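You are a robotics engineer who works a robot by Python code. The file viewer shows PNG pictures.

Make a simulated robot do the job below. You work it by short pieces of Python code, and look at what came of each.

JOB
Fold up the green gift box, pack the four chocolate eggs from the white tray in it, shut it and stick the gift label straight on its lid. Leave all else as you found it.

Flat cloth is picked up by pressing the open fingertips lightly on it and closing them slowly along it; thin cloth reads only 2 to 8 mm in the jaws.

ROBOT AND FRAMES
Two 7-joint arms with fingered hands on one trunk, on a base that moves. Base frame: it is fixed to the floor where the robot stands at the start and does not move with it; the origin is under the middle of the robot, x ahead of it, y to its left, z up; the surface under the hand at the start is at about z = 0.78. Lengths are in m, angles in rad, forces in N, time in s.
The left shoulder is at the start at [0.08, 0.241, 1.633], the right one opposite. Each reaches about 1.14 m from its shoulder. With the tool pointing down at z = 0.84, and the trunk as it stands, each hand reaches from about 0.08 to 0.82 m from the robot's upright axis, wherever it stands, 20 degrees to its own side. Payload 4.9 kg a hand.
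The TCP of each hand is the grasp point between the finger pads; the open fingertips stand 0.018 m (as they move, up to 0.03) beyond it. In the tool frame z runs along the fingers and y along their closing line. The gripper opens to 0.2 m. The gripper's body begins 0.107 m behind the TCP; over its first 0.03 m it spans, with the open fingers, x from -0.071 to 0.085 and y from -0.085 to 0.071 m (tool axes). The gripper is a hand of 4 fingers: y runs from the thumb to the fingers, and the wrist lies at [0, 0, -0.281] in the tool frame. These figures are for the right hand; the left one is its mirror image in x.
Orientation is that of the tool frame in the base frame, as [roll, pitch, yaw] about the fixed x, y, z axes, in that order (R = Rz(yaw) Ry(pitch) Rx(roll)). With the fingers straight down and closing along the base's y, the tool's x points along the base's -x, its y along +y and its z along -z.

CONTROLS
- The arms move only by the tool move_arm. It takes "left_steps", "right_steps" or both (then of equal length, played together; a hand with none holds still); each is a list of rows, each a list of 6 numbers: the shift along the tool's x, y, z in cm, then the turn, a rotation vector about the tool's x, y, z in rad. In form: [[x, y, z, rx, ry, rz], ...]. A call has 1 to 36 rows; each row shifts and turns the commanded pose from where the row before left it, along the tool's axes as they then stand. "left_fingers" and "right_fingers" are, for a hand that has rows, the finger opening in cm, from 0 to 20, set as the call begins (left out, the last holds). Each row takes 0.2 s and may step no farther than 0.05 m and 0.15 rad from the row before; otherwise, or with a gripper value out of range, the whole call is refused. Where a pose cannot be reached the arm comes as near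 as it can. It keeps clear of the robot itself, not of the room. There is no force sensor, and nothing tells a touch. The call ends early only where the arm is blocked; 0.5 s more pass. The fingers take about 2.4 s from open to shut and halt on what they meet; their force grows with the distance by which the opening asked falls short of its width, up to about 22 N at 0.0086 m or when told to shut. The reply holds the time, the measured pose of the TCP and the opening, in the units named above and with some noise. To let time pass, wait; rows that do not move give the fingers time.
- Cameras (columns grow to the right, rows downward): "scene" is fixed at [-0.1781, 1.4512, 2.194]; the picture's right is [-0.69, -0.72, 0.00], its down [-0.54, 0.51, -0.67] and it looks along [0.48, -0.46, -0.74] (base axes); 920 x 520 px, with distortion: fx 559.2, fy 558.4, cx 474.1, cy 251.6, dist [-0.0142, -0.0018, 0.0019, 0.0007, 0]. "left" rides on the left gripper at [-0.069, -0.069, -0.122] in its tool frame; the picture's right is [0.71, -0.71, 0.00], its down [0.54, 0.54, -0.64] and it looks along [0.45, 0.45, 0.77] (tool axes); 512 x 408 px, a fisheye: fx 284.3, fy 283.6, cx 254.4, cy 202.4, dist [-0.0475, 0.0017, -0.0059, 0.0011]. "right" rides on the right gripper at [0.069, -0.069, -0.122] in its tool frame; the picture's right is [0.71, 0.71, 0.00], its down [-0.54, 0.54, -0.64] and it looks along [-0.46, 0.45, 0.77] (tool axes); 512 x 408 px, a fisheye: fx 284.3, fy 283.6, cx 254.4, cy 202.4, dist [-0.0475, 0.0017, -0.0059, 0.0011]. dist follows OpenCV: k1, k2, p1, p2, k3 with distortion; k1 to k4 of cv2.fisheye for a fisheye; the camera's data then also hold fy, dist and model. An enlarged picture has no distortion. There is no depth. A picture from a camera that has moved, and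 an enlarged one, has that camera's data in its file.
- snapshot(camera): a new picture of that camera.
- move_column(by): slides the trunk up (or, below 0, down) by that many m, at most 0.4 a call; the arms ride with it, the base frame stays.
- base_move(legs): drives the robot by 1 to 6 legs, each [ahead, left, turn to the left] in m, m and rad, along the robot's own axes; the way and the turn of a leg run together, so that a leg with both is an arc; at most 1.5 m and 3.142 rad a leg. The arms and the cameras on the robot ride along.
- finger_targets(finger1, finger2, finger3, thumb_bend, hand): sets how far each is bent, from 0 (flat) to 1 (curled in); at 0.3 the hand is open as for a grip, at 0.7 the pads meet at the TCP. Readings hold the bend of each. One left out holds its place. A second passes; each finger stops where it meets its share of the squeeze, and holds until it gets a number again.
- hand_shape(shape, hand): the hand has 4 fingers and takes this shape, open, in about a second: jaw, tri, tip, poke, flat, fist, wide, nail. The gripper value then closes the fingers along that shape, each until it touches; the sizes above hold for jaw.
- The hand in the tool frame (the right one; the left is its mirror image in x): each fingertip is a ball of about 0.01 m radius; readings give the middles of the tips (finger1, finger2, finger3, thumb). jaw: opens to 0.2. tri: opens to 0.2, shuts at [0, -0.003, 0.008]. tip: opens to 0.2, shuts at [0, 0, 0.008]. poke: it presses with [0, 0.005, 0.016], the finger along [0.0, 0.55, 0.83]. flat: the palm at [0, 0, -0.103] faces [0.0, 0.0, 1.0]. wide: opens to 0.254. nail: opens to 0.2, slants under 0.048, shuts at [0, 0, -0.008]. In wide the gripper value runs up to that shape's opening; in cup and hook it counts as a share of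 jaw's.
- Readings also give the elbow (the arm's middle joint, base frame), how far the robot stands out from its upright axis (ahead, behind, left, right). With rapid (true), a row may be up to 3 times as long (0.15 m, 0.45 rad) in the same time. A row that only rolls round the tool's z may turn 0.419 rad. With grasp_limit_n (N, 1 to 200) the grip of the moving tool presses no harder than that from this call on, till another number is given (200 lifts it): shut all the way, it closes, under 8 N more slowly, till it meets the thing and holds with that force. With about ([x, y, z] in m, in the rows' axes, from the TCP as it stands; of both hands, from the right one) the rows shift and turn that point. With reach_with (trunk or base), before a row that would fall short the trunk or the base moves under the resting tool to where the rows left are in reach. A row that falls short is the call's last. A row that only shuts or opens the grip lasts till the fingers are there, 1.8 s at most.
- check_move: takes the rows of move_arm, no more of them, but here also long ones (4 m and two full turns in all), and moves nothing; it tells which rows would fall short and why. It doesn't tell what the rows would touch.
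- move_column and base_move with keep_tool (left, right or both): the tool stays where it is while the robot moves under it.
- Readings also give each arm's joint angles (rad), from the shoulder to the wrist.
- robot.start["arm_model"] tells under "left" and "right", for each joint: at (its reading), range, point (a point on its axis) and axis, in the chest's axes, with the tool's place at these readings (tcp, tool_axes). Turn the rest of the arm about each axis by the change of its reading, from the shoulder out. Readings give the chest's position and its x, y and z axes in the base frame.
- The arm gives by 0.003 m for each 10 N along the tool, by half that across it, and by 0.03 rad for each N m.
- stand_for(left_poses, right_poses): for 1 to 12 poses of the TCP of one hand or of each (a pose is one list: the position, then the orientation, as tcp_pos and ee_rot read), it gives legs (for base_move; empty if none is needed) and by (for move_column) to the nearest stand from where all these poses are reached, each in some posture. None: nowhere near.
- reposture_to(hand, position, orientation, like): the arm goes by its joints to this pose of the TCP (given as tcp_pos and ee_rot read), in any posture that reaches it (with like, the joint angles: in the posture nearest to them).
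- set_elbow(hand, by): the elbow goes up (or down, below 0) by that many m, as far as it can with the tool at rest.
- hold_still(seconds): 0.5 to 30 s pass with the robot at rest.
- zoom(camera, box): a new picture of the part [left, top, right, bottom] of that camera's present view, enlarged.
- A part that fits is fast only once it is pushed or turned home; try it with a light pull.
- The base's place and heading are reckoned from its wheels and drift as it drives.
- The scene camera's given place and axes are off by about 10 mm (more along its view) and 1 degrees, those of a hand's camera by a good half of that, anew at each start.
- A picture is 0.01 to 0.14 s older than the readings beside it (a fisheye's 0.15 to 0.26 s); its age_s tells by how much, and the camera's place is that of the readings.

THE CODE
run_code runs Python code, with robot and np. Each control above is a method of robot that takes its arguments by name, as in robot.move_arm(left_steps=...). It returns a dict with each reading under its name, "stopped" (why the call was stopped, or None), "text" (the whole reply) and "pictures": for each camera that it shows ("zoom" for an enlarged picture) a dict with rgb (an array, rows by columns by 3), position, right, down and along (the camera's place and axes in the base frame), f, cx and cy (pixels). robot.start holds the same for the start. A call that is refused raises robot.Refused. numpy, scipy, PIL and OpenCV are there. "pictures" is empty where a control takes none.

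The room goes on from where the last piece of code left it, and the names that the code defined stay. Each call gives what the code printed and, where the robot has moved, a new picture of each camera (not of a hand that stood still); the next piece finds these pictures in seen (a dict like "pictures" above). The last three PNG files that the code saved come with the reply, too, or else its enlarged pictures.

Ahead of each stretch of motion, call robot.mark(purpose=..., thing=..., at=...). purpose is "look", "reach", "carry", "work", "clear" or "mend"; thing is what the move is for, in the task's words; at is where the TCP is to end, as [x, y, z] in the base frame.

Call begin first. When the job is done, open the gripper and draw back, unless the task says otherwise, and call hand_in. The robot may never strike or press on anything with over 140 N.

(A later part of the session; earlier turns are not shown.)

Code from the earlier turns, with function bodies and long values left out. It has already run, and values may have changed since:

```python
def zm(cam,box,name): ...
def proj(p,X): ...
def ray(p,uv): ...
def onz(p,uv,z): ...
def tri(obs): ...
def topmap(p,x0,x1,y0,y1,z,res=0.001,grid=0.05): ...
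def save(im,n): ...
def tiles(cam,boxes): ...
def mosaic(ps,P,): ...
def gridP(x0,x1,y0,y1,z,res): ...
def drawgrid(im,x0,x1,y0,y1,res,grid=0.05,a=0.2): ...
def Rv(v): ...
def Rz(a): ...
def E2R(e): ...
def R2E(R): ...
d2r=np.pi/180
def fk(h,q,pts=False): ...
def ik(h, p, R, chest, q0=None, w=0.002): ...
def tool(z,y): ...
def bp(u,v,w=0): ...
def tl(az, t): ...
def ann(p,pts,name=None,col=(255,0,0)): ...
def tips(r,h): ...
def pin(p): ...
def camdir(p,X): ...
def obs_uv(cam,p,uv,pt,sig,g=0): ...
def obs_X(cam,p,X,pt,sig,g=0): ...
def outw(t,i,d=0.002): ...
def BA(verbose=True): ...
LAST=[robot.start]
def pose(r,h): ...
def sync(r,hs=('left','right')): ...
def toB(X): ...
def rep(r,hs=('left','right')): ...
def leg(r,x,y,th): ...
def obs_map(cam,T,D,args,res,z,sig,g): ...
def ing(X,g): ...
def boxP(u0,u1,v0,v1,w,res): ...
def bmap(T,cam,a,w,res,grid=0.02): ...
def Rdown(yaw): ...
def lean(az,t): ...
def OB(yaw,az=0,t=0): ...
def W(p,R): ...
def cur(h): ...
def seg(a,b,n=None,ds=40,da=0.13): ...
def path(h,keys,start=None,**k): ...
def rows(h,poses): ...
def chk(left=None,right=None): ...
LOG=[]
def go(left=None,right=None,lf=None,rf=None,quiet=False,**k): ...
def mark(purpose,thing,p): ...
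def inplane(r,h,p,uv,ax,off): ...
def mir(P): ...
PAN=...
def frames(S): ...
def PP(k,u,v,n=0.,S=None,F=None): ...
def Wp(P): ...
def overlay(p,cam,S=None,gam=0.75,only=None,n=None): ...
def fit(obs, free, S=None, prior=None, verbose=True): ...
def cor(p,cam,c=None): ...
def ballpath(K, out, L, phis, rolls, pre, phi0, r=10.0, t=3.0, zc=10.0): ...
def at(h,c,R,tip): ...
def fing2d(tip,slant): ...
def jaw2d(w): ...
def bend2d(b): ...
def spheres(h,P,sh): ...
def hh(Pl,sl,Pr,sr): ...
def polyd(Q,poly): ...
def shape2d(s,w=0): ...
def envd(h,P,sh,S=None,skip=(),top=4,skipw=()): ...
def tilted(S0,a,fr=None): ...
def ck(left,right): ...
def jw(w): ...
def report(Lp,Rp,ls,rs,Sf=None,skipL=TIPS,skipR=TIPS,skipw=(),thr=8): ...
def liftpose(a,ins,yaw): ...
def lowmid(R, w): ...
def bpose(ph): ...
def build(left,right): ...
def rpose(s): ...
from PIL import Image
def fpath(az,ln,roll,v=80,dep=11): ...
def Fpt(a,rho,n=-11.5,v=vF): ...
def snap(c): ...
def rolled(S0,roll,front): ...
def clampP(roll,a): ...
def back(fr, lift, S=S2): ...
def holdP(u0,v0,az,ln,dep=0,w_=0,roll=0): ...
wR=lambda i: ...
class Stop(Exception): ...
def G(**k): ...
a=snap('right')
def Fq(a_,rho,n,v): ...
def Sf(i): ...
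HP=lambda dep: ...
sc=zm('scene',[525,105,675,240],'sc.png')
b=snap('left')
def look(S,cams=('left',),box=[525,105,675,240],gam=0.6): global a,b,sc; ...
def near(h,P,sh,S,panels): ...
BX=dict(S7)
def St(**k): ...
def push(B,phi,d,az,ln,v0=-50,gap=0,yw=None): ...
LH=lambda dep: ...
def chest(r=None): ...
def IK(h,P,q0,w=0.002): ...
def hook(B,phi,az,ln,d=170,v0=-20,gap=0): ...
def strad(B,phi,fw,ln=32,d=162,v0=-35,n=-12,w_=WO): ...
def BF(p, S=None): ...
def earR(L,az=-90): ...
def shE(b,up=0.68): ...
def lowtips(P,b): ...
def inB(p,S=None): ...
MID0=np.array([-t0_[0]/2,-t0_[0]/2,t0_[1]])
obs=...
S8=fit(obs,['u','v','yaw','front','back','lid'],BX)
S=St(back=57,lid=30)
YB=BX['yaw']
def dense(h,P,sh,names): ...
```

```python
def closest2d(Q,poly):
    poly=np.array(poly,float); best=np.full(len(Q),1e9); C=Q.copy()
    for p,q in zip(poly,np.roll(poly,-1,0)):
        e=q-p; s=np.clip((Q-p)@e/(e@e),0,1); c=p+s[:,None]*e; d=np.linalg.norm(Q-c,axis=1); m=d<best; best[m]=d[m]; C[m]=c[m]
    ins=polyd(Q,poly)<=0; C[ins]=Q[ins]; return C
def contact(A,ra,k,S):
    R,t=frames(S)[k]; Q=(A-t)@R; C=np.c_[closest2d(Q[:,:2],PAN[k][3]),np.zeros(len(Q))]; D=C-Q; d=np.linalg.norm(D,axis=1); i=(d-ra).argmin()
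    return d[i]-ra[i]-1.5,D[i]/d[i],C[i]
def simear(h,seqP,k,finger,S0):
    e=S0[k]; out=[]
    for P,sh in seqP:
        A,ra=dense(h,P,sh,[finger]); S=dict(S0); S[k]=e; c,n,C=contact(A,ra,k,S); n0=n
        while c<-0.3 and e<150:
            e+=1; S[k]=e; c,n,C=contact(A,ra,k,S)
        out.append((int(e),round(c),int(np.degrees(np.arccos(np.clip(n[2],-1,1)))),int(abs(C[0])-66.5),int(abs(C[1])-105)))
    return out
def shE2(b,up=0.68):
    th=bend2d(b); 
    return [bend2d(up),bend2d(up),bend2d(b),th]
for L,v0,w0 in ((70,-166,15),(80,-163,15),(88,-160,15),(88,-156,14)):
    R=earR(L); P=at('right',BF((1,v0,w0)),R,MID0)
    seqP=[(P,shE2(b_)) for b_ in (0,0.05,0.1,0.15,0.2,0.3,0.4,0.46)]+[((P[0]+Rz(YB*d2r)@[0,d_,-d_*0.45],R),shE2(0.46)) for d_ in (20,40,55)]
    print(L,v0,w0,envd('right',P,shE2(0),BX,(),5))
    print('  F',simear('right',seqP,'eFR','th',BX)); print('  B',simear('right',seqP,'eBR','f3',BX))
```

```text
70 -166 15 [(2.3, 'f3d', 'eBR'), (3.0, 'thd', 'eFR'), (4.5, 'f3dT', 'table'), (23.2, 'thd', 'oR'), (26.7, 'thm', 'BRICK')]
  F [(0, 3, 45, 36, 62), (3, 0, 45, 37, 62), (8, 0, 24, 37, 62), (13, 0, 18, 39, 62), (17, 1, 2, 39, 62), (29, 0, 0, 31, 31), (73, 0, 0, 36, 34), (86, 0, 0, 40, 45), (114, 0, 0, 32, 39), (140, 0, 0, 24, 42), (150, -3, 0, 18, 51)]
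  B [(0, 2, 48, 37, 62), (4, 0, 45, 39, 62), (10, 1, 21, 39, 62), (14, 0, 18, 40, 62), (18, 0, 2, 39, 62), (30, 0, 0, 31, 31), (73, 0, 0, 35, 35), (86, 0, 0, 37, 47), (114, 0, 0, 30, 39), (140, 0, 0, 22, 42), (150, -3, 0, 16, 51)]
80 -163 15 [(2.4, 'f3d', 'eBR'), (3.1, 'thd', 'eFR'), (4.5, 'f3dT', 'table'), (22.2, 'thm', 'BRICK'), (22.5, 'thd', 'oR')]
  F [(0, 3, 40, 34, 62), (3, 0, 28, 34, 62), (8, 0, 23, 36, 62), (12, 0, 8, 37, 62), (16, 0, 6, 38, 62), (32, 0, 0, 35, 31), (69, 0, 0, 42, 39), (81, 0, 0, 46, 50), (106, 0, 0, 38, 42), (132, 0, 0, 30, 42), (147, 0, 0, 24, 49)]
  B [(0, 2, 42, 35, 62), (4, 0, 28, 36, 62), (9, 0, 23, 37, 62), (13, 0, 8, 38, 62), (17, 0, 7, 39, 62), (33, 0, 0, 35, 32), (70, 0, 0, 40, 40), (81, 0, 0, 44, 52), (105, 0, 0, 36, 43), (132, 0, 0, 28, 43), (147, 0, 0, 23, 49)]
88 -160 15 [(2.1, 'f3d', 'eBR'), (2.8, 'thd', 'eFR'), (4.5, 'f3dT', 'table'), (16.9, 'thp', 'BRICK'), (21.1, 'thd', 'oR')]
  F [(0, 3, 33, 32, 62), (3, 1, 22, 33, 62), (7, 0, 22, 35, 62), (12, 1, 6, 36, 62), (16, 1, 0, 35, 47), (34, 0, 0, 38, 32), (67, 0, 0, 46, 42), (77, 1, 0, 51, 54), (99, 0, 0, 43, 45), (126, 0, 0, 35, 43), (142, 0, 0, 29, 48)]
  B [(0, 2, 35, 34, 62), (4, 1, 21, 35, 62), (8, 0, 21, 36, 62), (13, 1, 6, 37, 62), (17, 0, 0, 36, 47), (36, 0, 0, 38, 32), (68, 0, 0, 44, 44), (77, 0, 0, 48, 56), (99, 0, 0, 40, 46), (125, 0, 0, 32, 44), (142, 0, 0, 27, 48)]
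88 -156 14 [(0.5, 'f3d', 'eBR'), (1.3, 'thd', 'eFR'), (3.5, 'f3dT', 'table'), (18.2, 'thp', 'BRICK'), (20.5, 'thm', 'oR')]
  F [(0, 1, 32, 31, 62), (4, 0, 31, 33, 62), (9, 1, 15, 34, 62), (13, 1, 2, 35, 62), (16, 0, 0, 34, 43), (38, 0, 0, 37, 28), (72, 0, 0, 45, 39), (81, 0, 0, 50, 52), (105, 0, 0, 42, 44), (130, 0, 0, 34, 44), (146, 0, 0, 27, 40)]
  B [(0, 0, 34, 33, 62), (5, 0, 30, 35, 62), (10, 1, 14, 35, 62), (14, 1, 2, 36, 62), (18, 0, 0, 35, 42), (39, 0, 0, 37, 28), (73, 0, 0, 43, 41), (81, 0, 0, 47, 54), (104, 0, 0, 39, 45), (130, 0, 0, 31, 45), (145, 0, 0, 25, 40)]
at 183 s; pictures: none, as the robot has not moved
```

```python
ft=np.array(LAST[0]['right_fingertips'])*1000; MIDa=(ft[2]+ft[3])/2
RE=Rz(YB*d2r)@Rv([0,1.4*d2r,0])@OB(45,-90,82)
PE=at('right',BF((1,-165,16.5)),RE,MIDa)
print(inB(ft[2:]@RE.T+PE[0]).round(1))
Rp=path('right',[(PE[0]+Rz(YB*d2r)@[0,-14,5],RE,3),(PE[0],RE,2)])
t=ck(None,Rp); print(t)
if t.startswith('every'):
    mark('reach','right ears of the gift box',PE[0])
    r=G(right=Rp); print(inB(toB(tips(r,'right'))*1000).round(1))
    look(BX,('right',))
```

```text
[[ 103.5 -161.1   16.9]
 [-101.5 -168.9   16.1]]
every row is in reach
t 185.4 stopped None base [0.1674, -0.1553, 0.238] chest z 1.4744
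  right tcpB [ -26.9 -128.9  116.1] err [-0.8 -0.6 -0.1] [-4. -2. -2.] w 0.1382 fingers [0.68, 0.68, 0.0, 0.13]
    tipsB [[-38.5, -120.7, 125.9], [-18.0, -117.6, 125.2], [71.9, -140.4, 17.1], [-129.5, -175.4, 16.1]] q [0.925, 0.183, -0.785, 1.286, 1.504, -1.841, -0.967]
[[  -4.  -127.6  125.9]
 [  16.8 -127.2  125.2]
 [ 102.7 -162.2   17.1]
 [-101.6 -169.3   16.1]]
at 185 s; pictures: scene, right, sc.png, o1.png, o2.png
```

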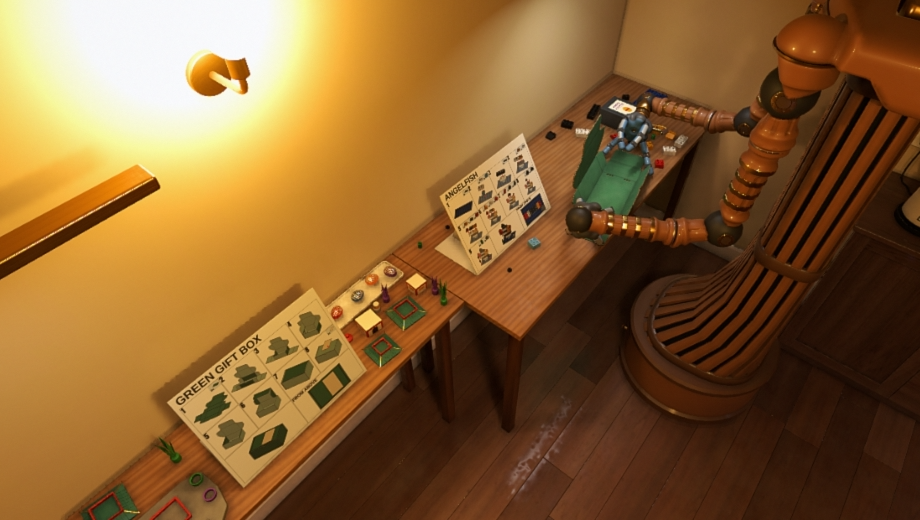

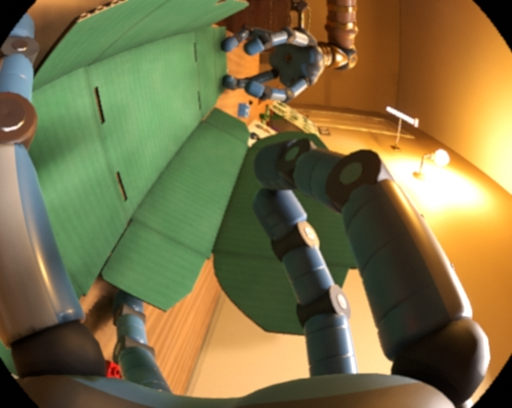

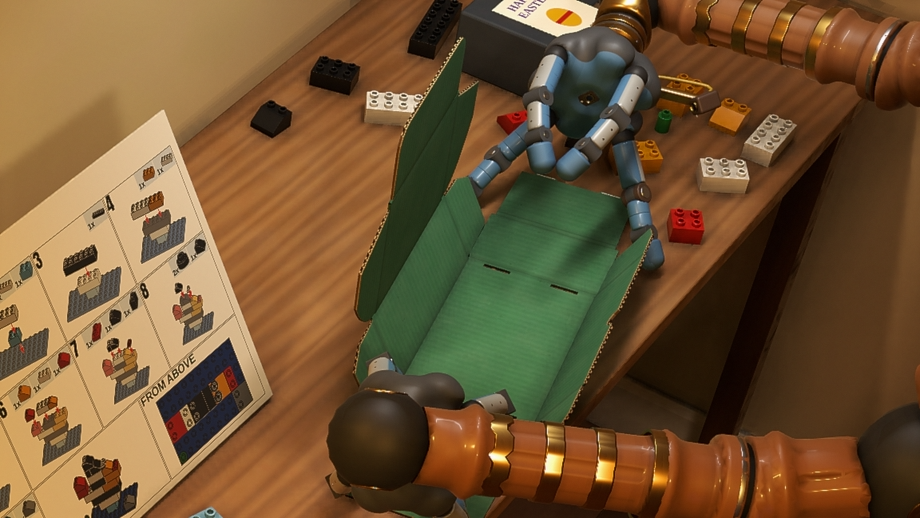

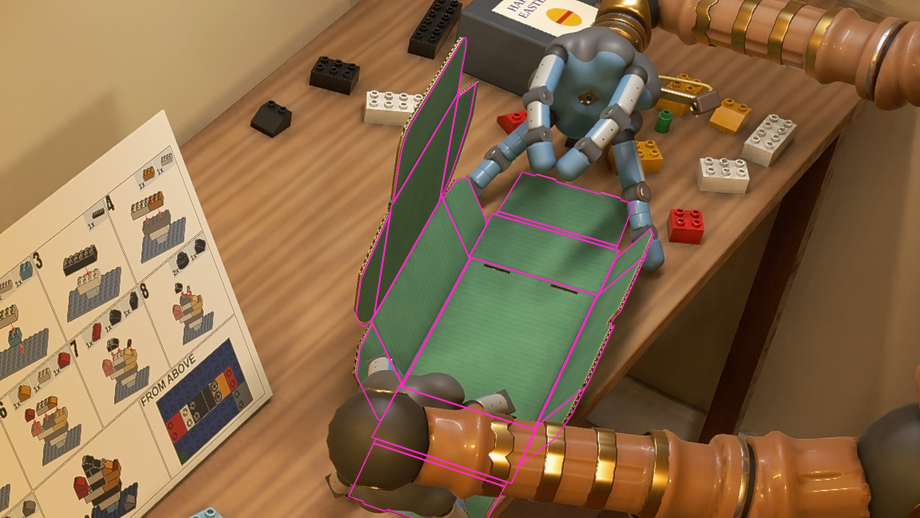

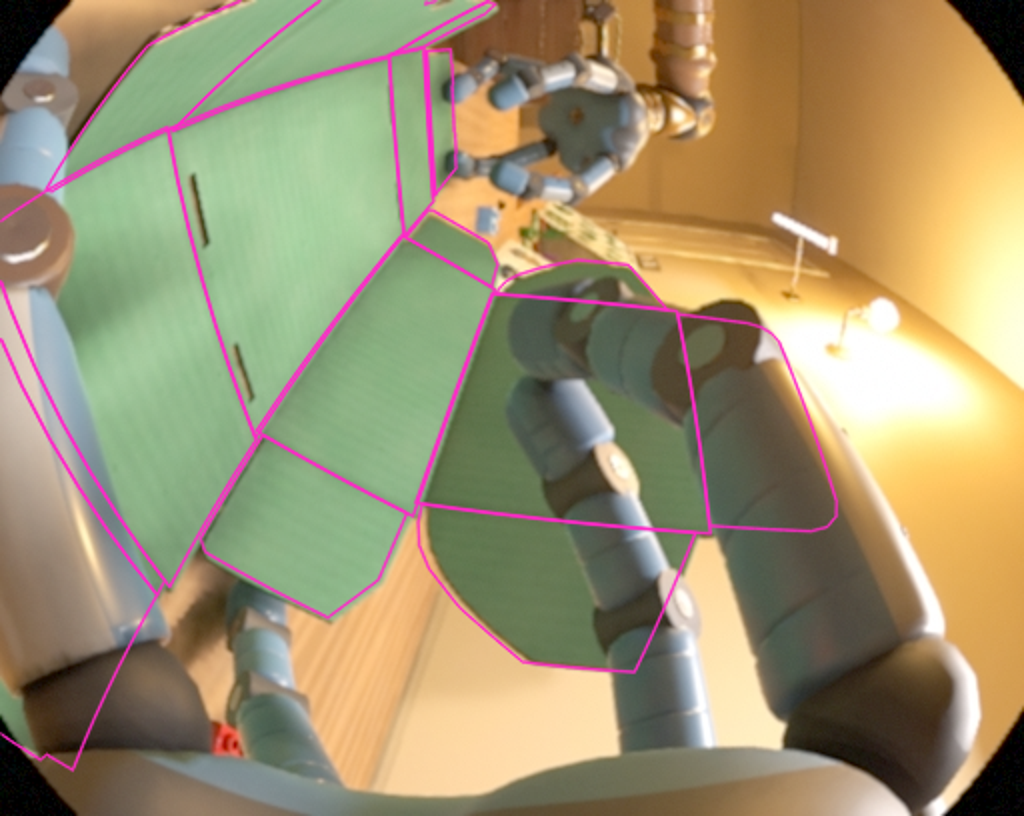

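```python
mark('work','right ears of the gift box',PE[0]+[0,40,-20])
r=robot.finger_targets(finger3=0.46,thumb_bend=0.46,hand='right'); print(r['right_bend'],inB(toB(tips(r,'right'))*1000).round(0)[2:])
r=G(right=[(PE[0]+Rz(YB*d2r)@[-0.4*i,-0.6*i,0],RE) for i in range(1,8)]); rep(r,['left']); print(inB(toB(tips(r,'right'))*1000).round(0))
look(St(eFR=78,eBR=78),('right','left'))
```

```text
[0.68, 0.68, 0.31, 0.32] [[  83. -143.   37.]
 [ -74. -143.   38.]]
t 188.6 stopped None base [0.1674, -0.1552, 0.238] chest z 1.4744
  right tcpB [ -28.1 -132.9  115.6] err [ 0.2 -0.1 -0.6] [-5. -4. -1.] w 0.0886 fingers [0.68, 0.68, 0.36, 0.34]
    tipsB [[-39.8, -124.7, 125.3], [-19.2, -121.6, 124.7], [35.4, -121.6, 46.0], [-101.6, -143.7, 43.9]] q [0.932, 0.18, -0.78, 1.288, 1.501, -1.854, -0.97]
t 188.6 stopped None base [0.1674, -0.1552, 0.238] chest z 1.4744
  left tcpB [-71.2 221.6  43.5] err [2.6 0.4 5.5] [ 8. -4. -4.] w 0.0694 wide [0.56, 0.56, 0.56, 0.56]
    tipsB [[-99.0, 190.1, 61.0], [-37.4, 198.7, 61.0], [-41.5, 240.9, 14.8], [-103.8, 232.2, 15.4]] q [-0.002, -0.063, 0.475, 1.695, 0.846, -1.864, -0.974]
[[  -6. -131.  125.]
 [  15. -131.  125.]
 [  69. -139.   46.]
 [ -70. -142.   44.]]
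at 189 s; pictures: scene, right, o1.png, o3.png, o2.png
```

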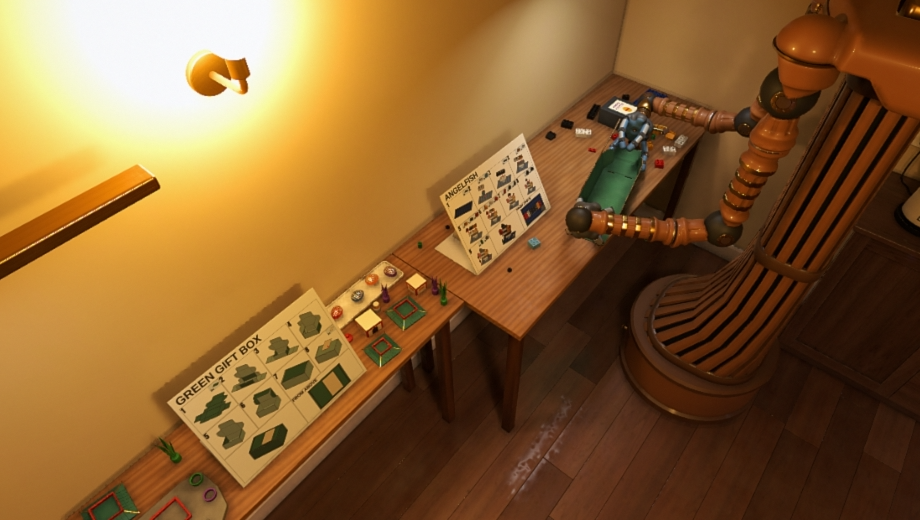

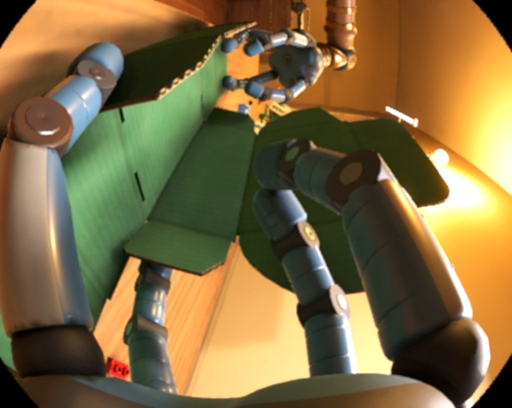

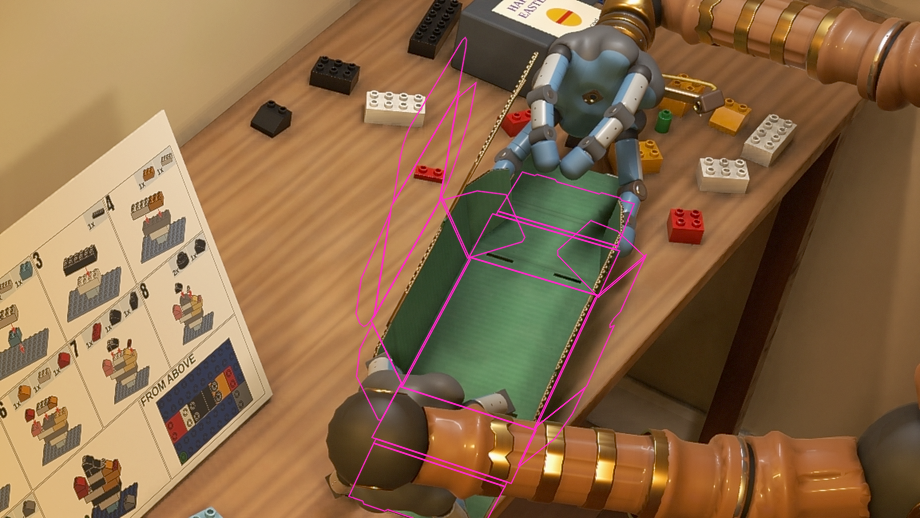

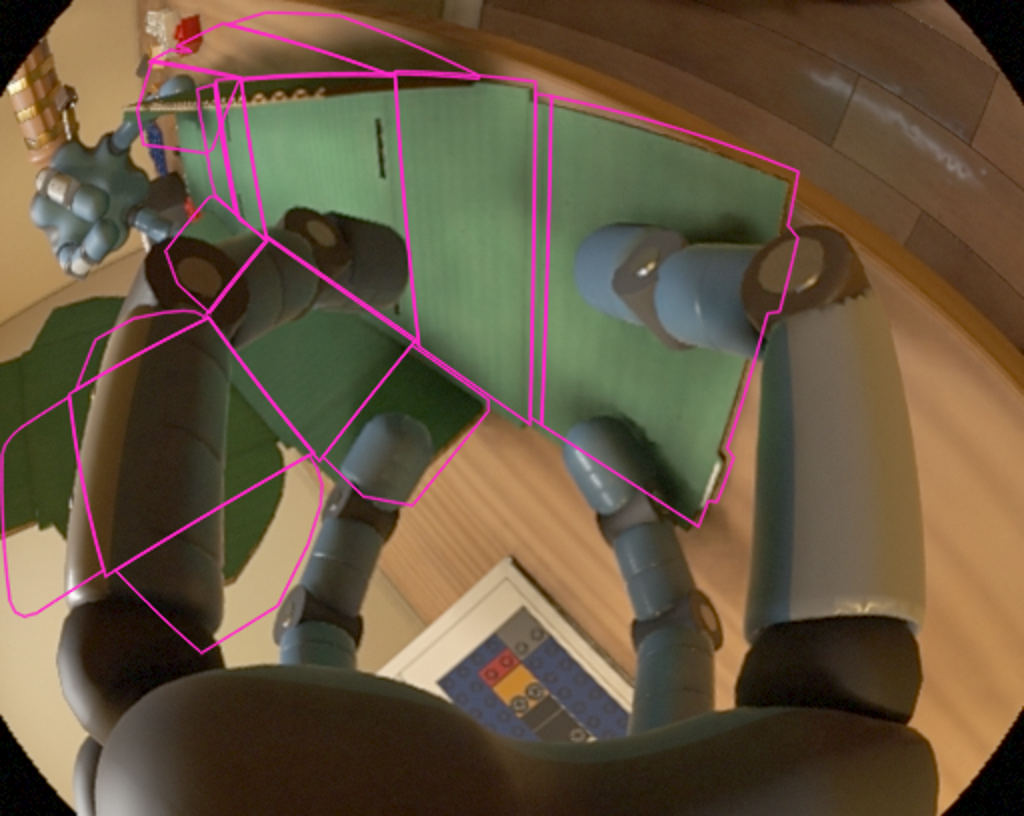

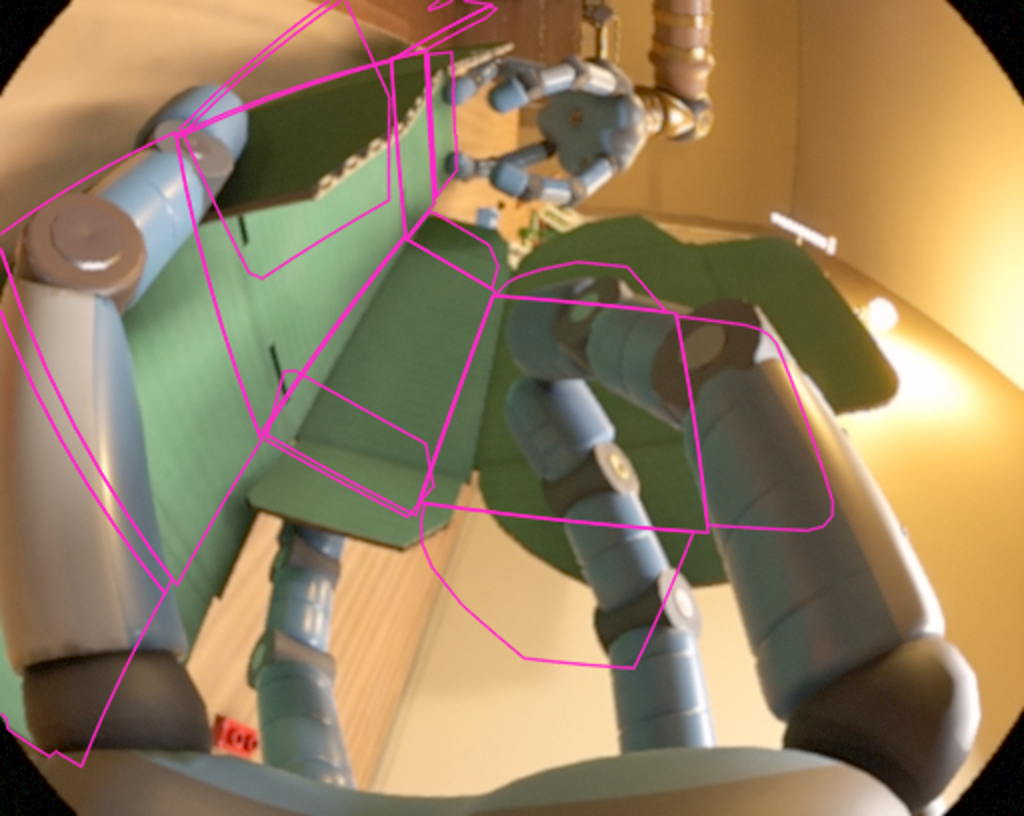

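```python
obs=[('right',a,(243/2,230/2),'base',(-35,-102,1.5)),('scene',sc,(500,258),'base',(35,-102,1.5)),('scene',sc,(567,279),'base',(-35,-102,1.5)),('left',b,(381/2,148/2),'base',(-35,102,1.5)),
('right',a,(404/2,547/2),'eBR',(126,-167,0)),('right',a,(250/2,503/2),'eBR',(70,-165,0)),('right',a,(320/2,195/2),'eFR',(-126,-167,0)),('right',a,(512/2,46/2),'eFL',(-126,167,0)),
('right',a,(639/2,216/2),'dL',(243,166.5,0)),('left',b,(228/2,584/2),'dL',(243,166.5,0)),('left',b,(533/2,88/2),'oL',(-67.5,186.5,1.5)),('left',b,(525/2,428/2),'oL',(67.5,186.5,1.5)),('right',a,(472/2,478/2),'back',(144.5,-105,0))]
S9=fit(obs,['u','v','yaw','w','roll','front','back','lid','eFR','eBR'],St(front=85,back=80,eFR=20,eBR=20,w=8,roll=-3))
Image.fromarray(overlay(a,'right',S9)).resize((1024,816)).save('o2.png')
Image.fromarray(overlay(sc,'scene',S9)).save('o1.png')
```

```text
{'u': -51.0, 'v': 9.2, 'yaw': 7.2, 'w': 10.7, 'roll': -3.3, 'front': 85.8, 'back': 63.9, 'lid': 51.0, 'eFR': 15.3, 'eBR': 25.4} res [ 9.1  0.5  0.4  2.4  6.   4.4  0.4 11.1 12.  25.3  3.2  3.4 11.9]
at 189 s; pictures: o2.png, o1.png
```

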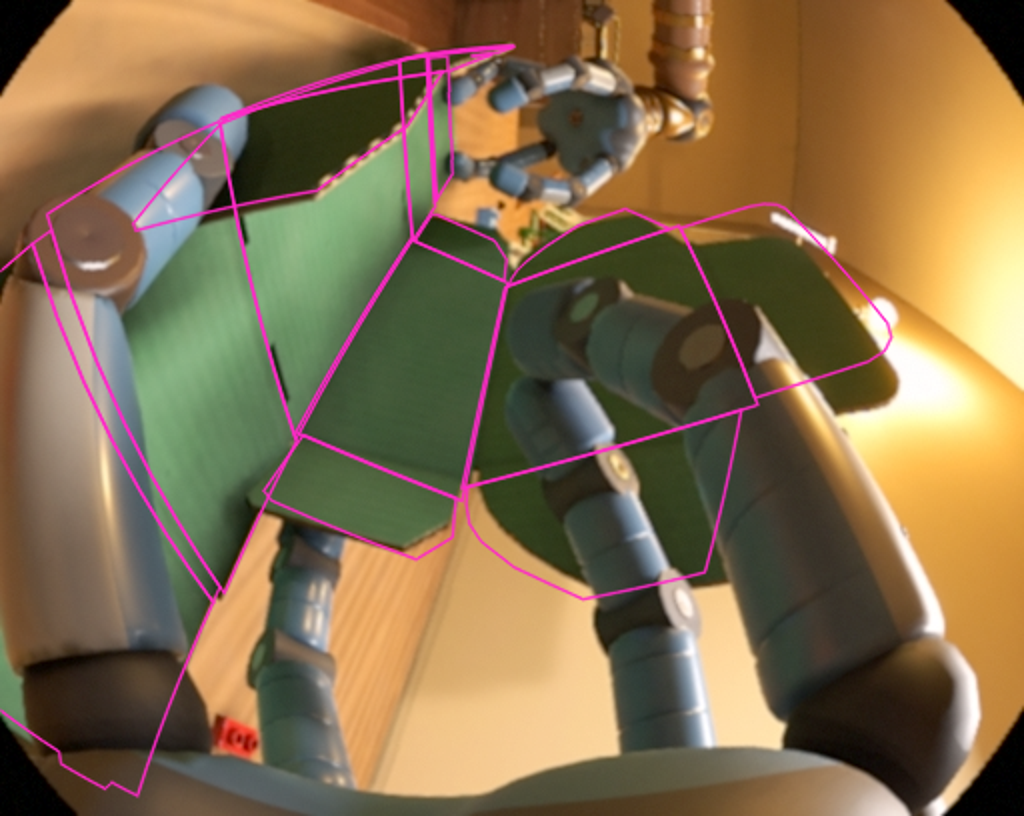

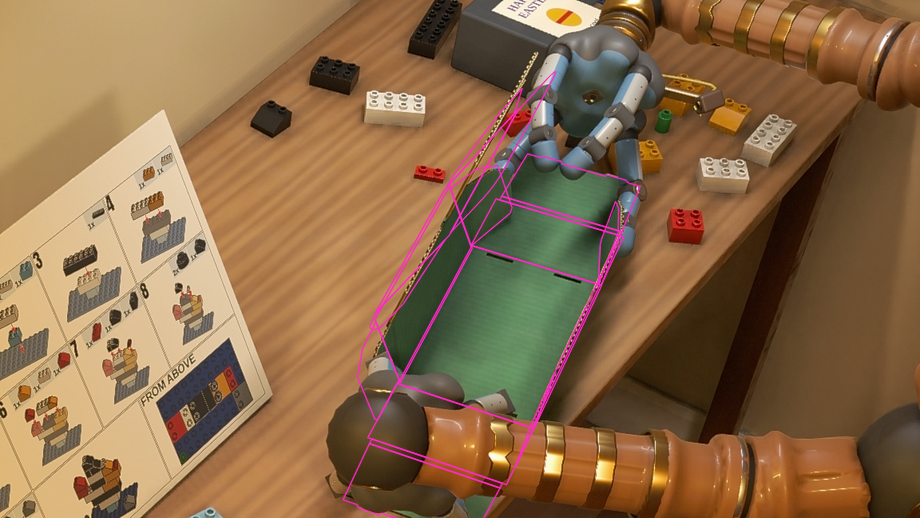

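```python
ob=[o for i,o in enumerate(obs) if i not in (0,9)]
S9=fit(ob,['u','v','yaw','w','roll','front','back','lid','eFR','eBR'],St(front=85,back=80,eFR=20,eBR=20,w=8,roll=-3))
Image.fromarray(overlay(a,'right',S9)).resize((1024,816)).save('o2.png')
Image.fromarray(overlay(b,'left',S9)).resize((1024,816)).save('o3.png')
T_=toB(tips(LOG[-1],'right'))*1000
for k,i in (('eBR',2),('eFR',3)):
    R_,t_=frames(S9)[k]; print(k,((T_[i]-t_)@R_).round(1))
print(LOG[-1]['right_fingertips'])
```

```text
{'u': -53.3, 'v': 11.1, 'yaw': 7.5, 'w': 13.4, 'roll': -2.5, 'front': 88.0, 'back': 72.2, 'lid': 32.2, 'eFR': 14.3, 'eBR': 20.1} res [0.9 1.2 0.7 2.2 1.8 0.3 5.6 4.1 1.  3.3 1.7]
eBR [  91.4 -143.3  -10.1]
eFR [ -89.2 -146.7  -11.5]
[[0.0152, 0.0001, 0.0082], [0.0004, 0.0147, 0.0086], [-0.0941, -0.0009, 0.0124], [0.0001, -0.1027, 0.0099]]
at 189 s; pictures: o2.png, o3.png
```

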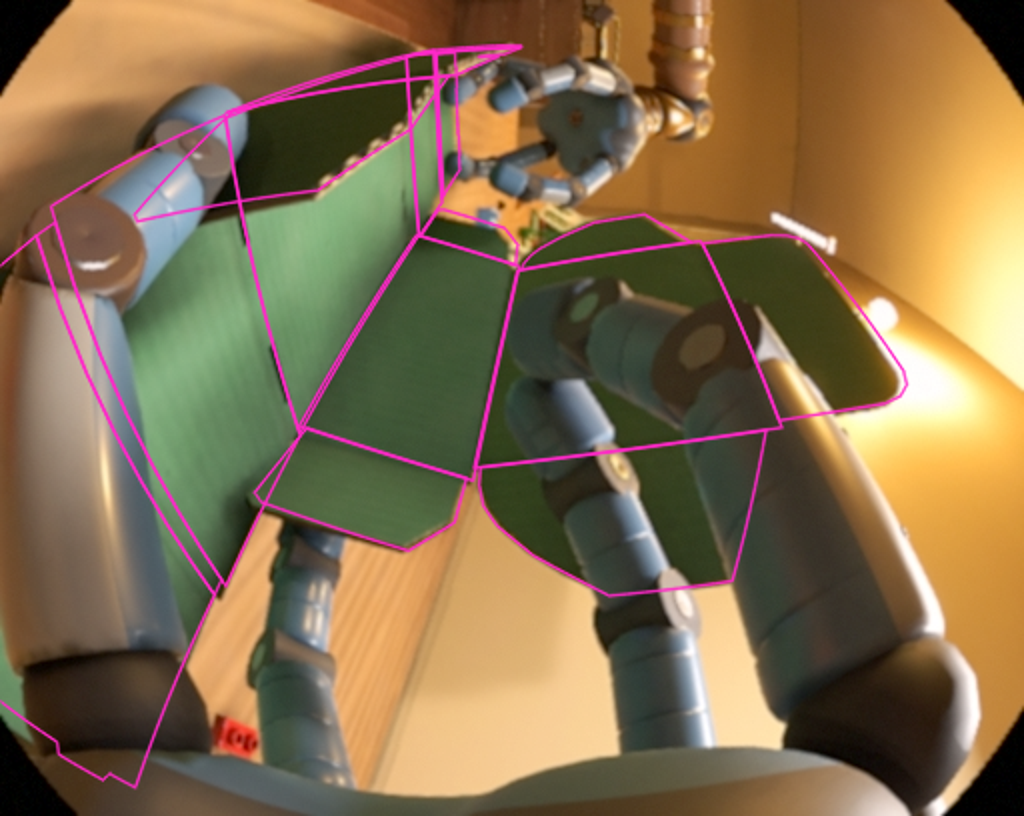

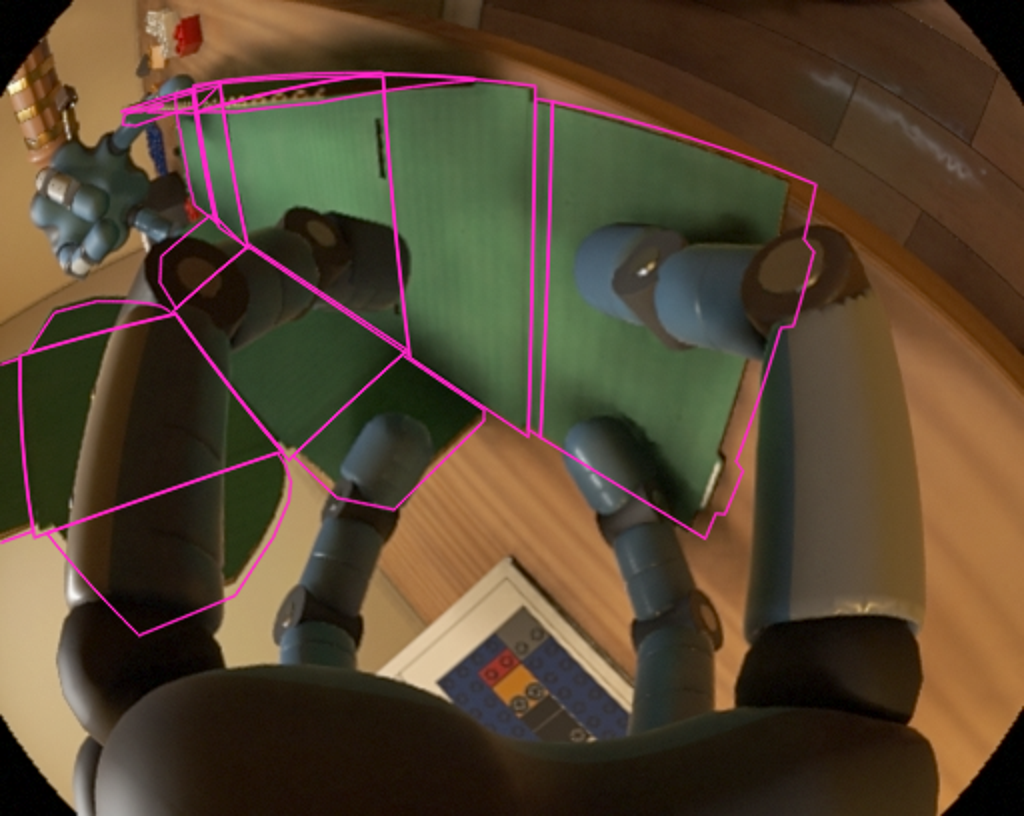

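```python
P0=cur('right'); RZ=Rz(YB*d2r)
Rp=path('right',[(P0[0]+RZ@[0,-8,-26],P0[1],3)])
r=G(right=Rp,quiet=True); print(r['right_bend'],inB(toB(tips(r,'right'))*1000).round(0)[2:])
r=robot.finger_targets(finger3=0.5,thumb_bend=0.5,hand='right'); print(r['t'],r['right_bend'],inB(toB(tips(r,'right'))*1000).round(0)[2:])
look(St(front=88,back=75,eFR=40,eBR=40),('right',))
```

```text
[0.68, 0.68, 0.37, 0.34] [[  68. -147.   23.]
 [ -66. -149.   21.]]
190.9 [0.68, 0.68, 0.42, 0.5] [[  61. -143.   33.]
 [ -39. -146.   47.]]
at 191 s; pictures: scene, right, sc.png, o1.png, o2.png
```

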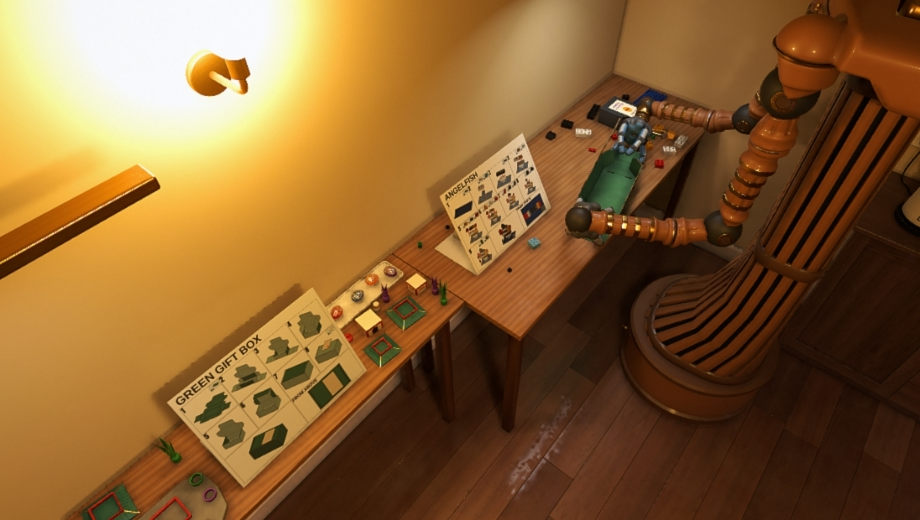

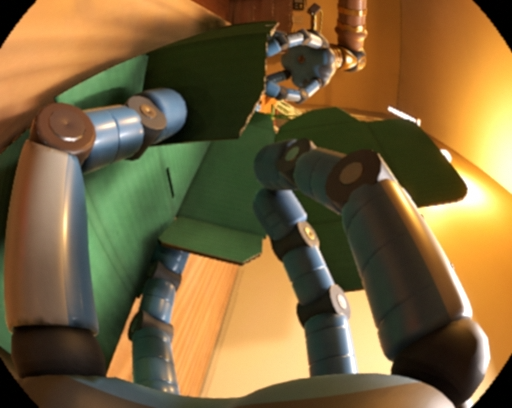

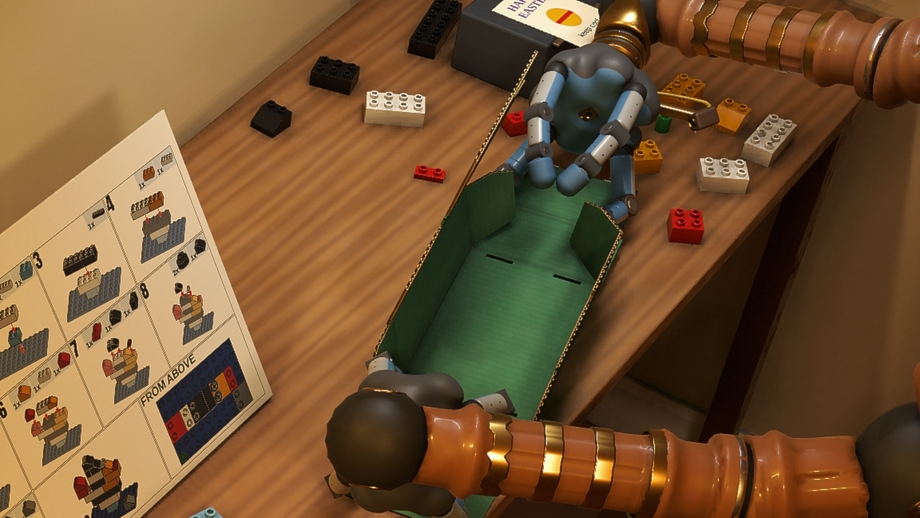

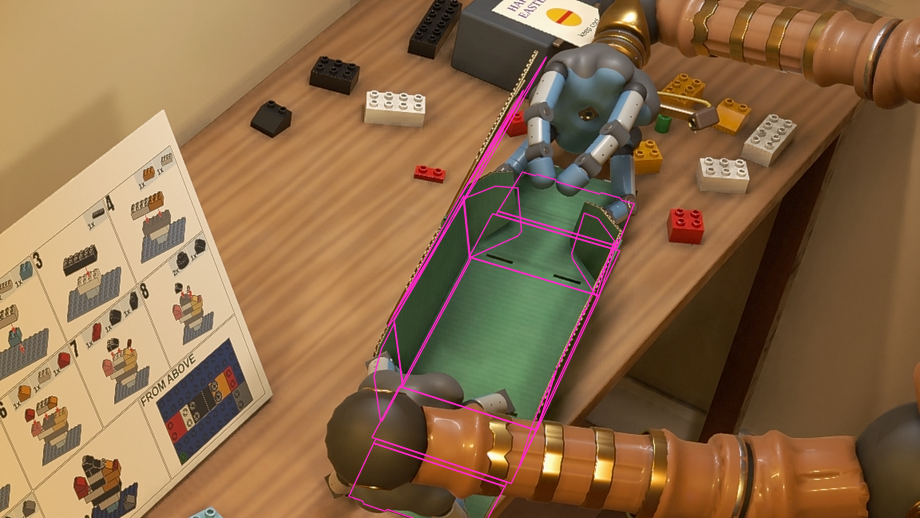

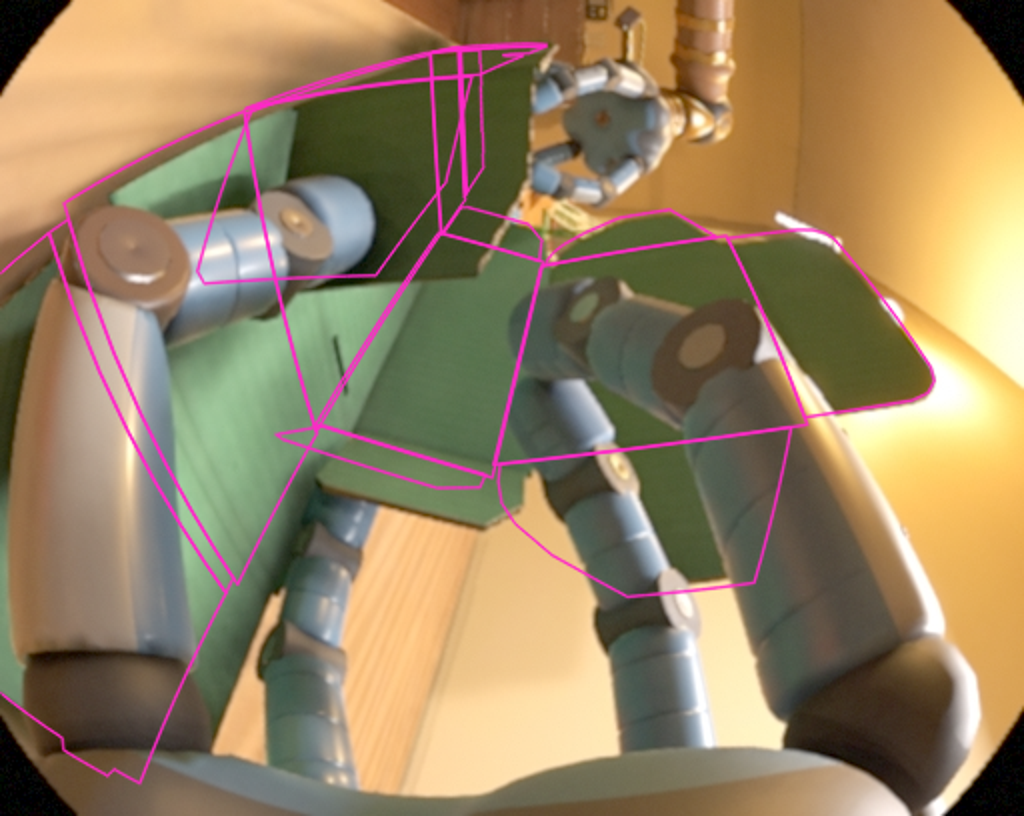

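```python
P0=cur('right')
r=G(right=path('right',[(P0[0]+RZ@[0,0,-11],P0[1],2)]),quiet=True); print(r['t'],r['right_bend'],inB(toB(tips(r,'right'))*1000).round(0)[2:])
if r['right_bend'][2]<0.48:
    r=robot.finger_targets(finger3=0.52,hand='right'); print(r['t'],r['right_bend'],inB(toB(tips(r,'right'))*1000).round(0)[2:]); LAST[0]=r
look(St(front=88,back=75,eFR=45,eBR=45),('right',))
```

```text
191.8 [0.68, 0.68, 0.42, 0.5] [[  60. -145.   21.]
 [ -40. -147.   36.]]
192.7 [0.68, 0.68, 0.45, 0.51] [[  55. -144.   28.]
 [ -37. -149.   39.]]
at 193 s; pictures: scene, right, sc.png, o1.png, o2.png
```

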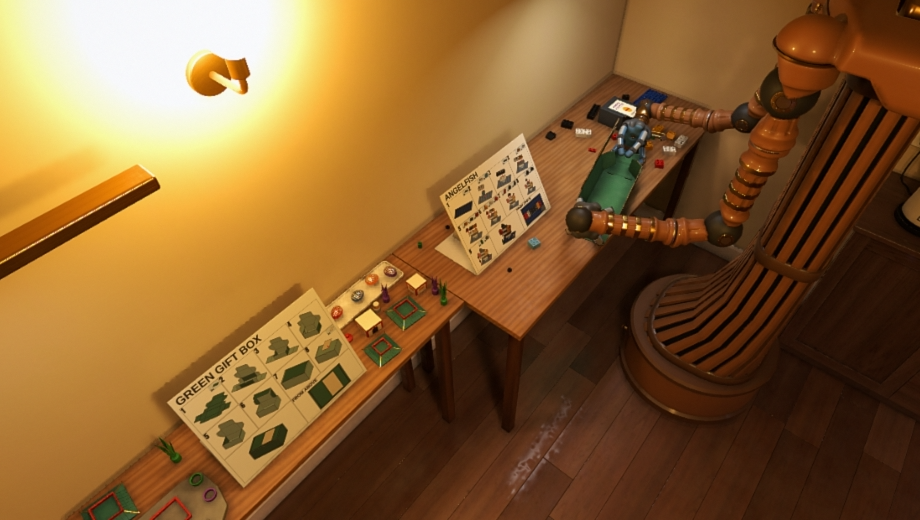

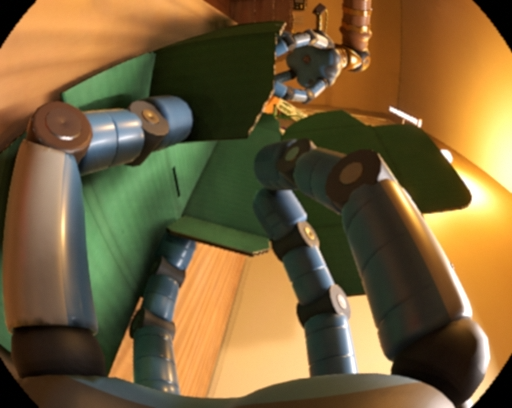

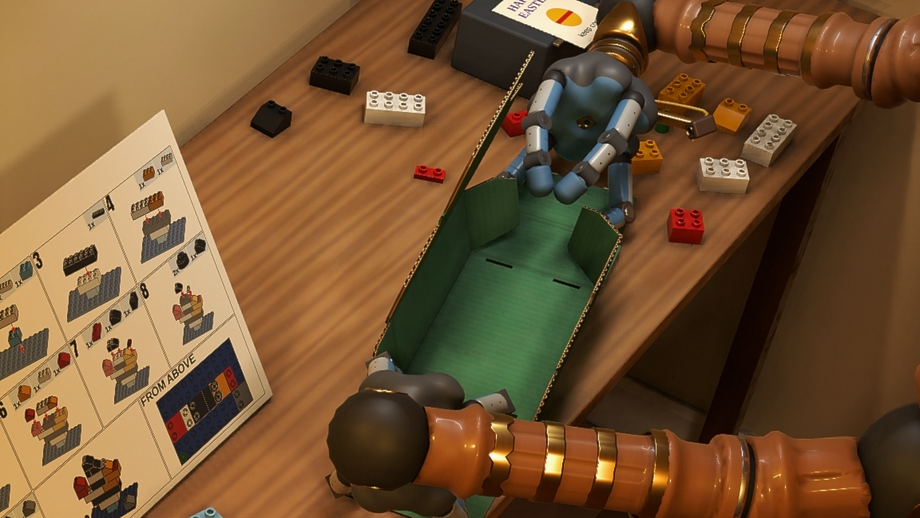

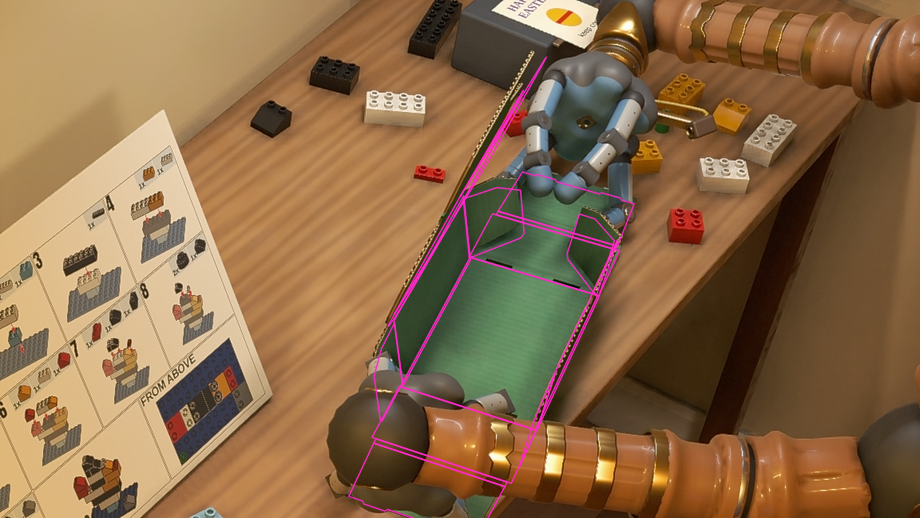

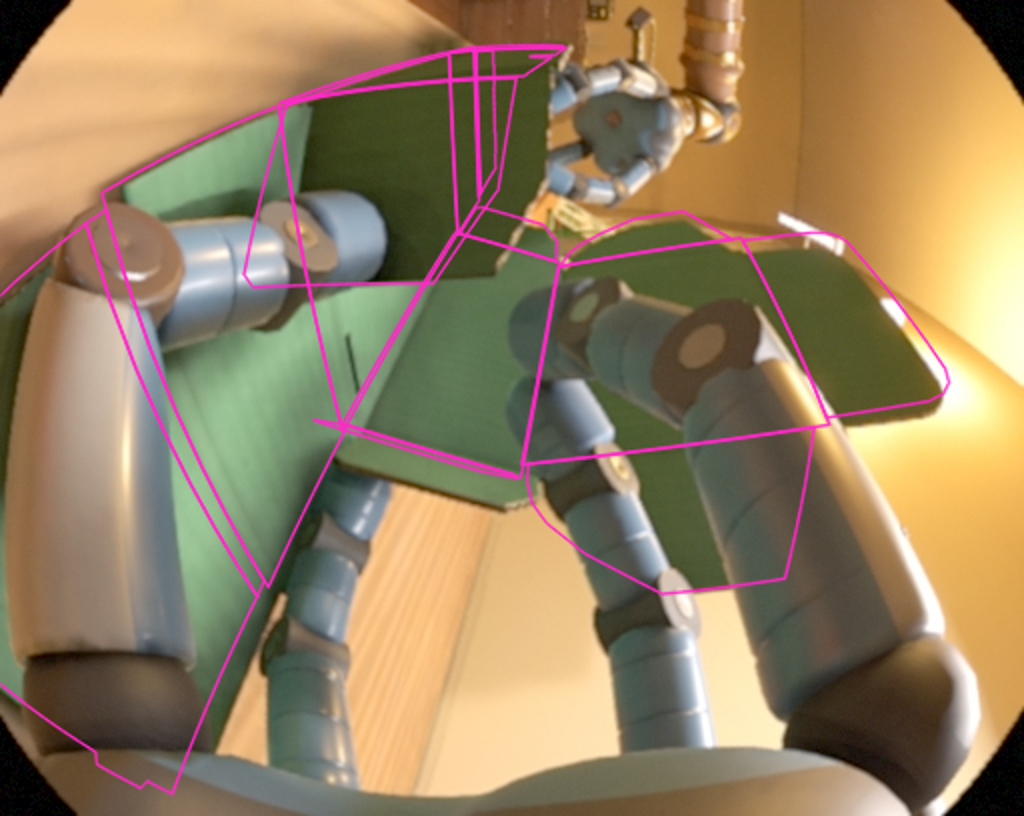

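```python
r=robot.finger_targets(finger1=0.6,finger2=0.6,finger3=0.52,hand='right'); print(r['t'],r['right_bend'],inB(toB(tips(r,'right'))*1000).round(0)); LAST[0]=r
a=snap('right'); sc=zm('scene',[560,125,650,205],'sc.png')
Image.fromarray(a['rgb']).resize((1024,816),Image.BICUBIC).save('g.png')
```

```text
193.9 [0.63, 0.63, 0.46, 0.5] [[ -16. -140.   98.]
 [  23. -140.   96.]
 [  53. -145.   30.]
 [ -39. -149.   37.]]
at 194 s; pictures: scene, right, sc.png, g.png
```

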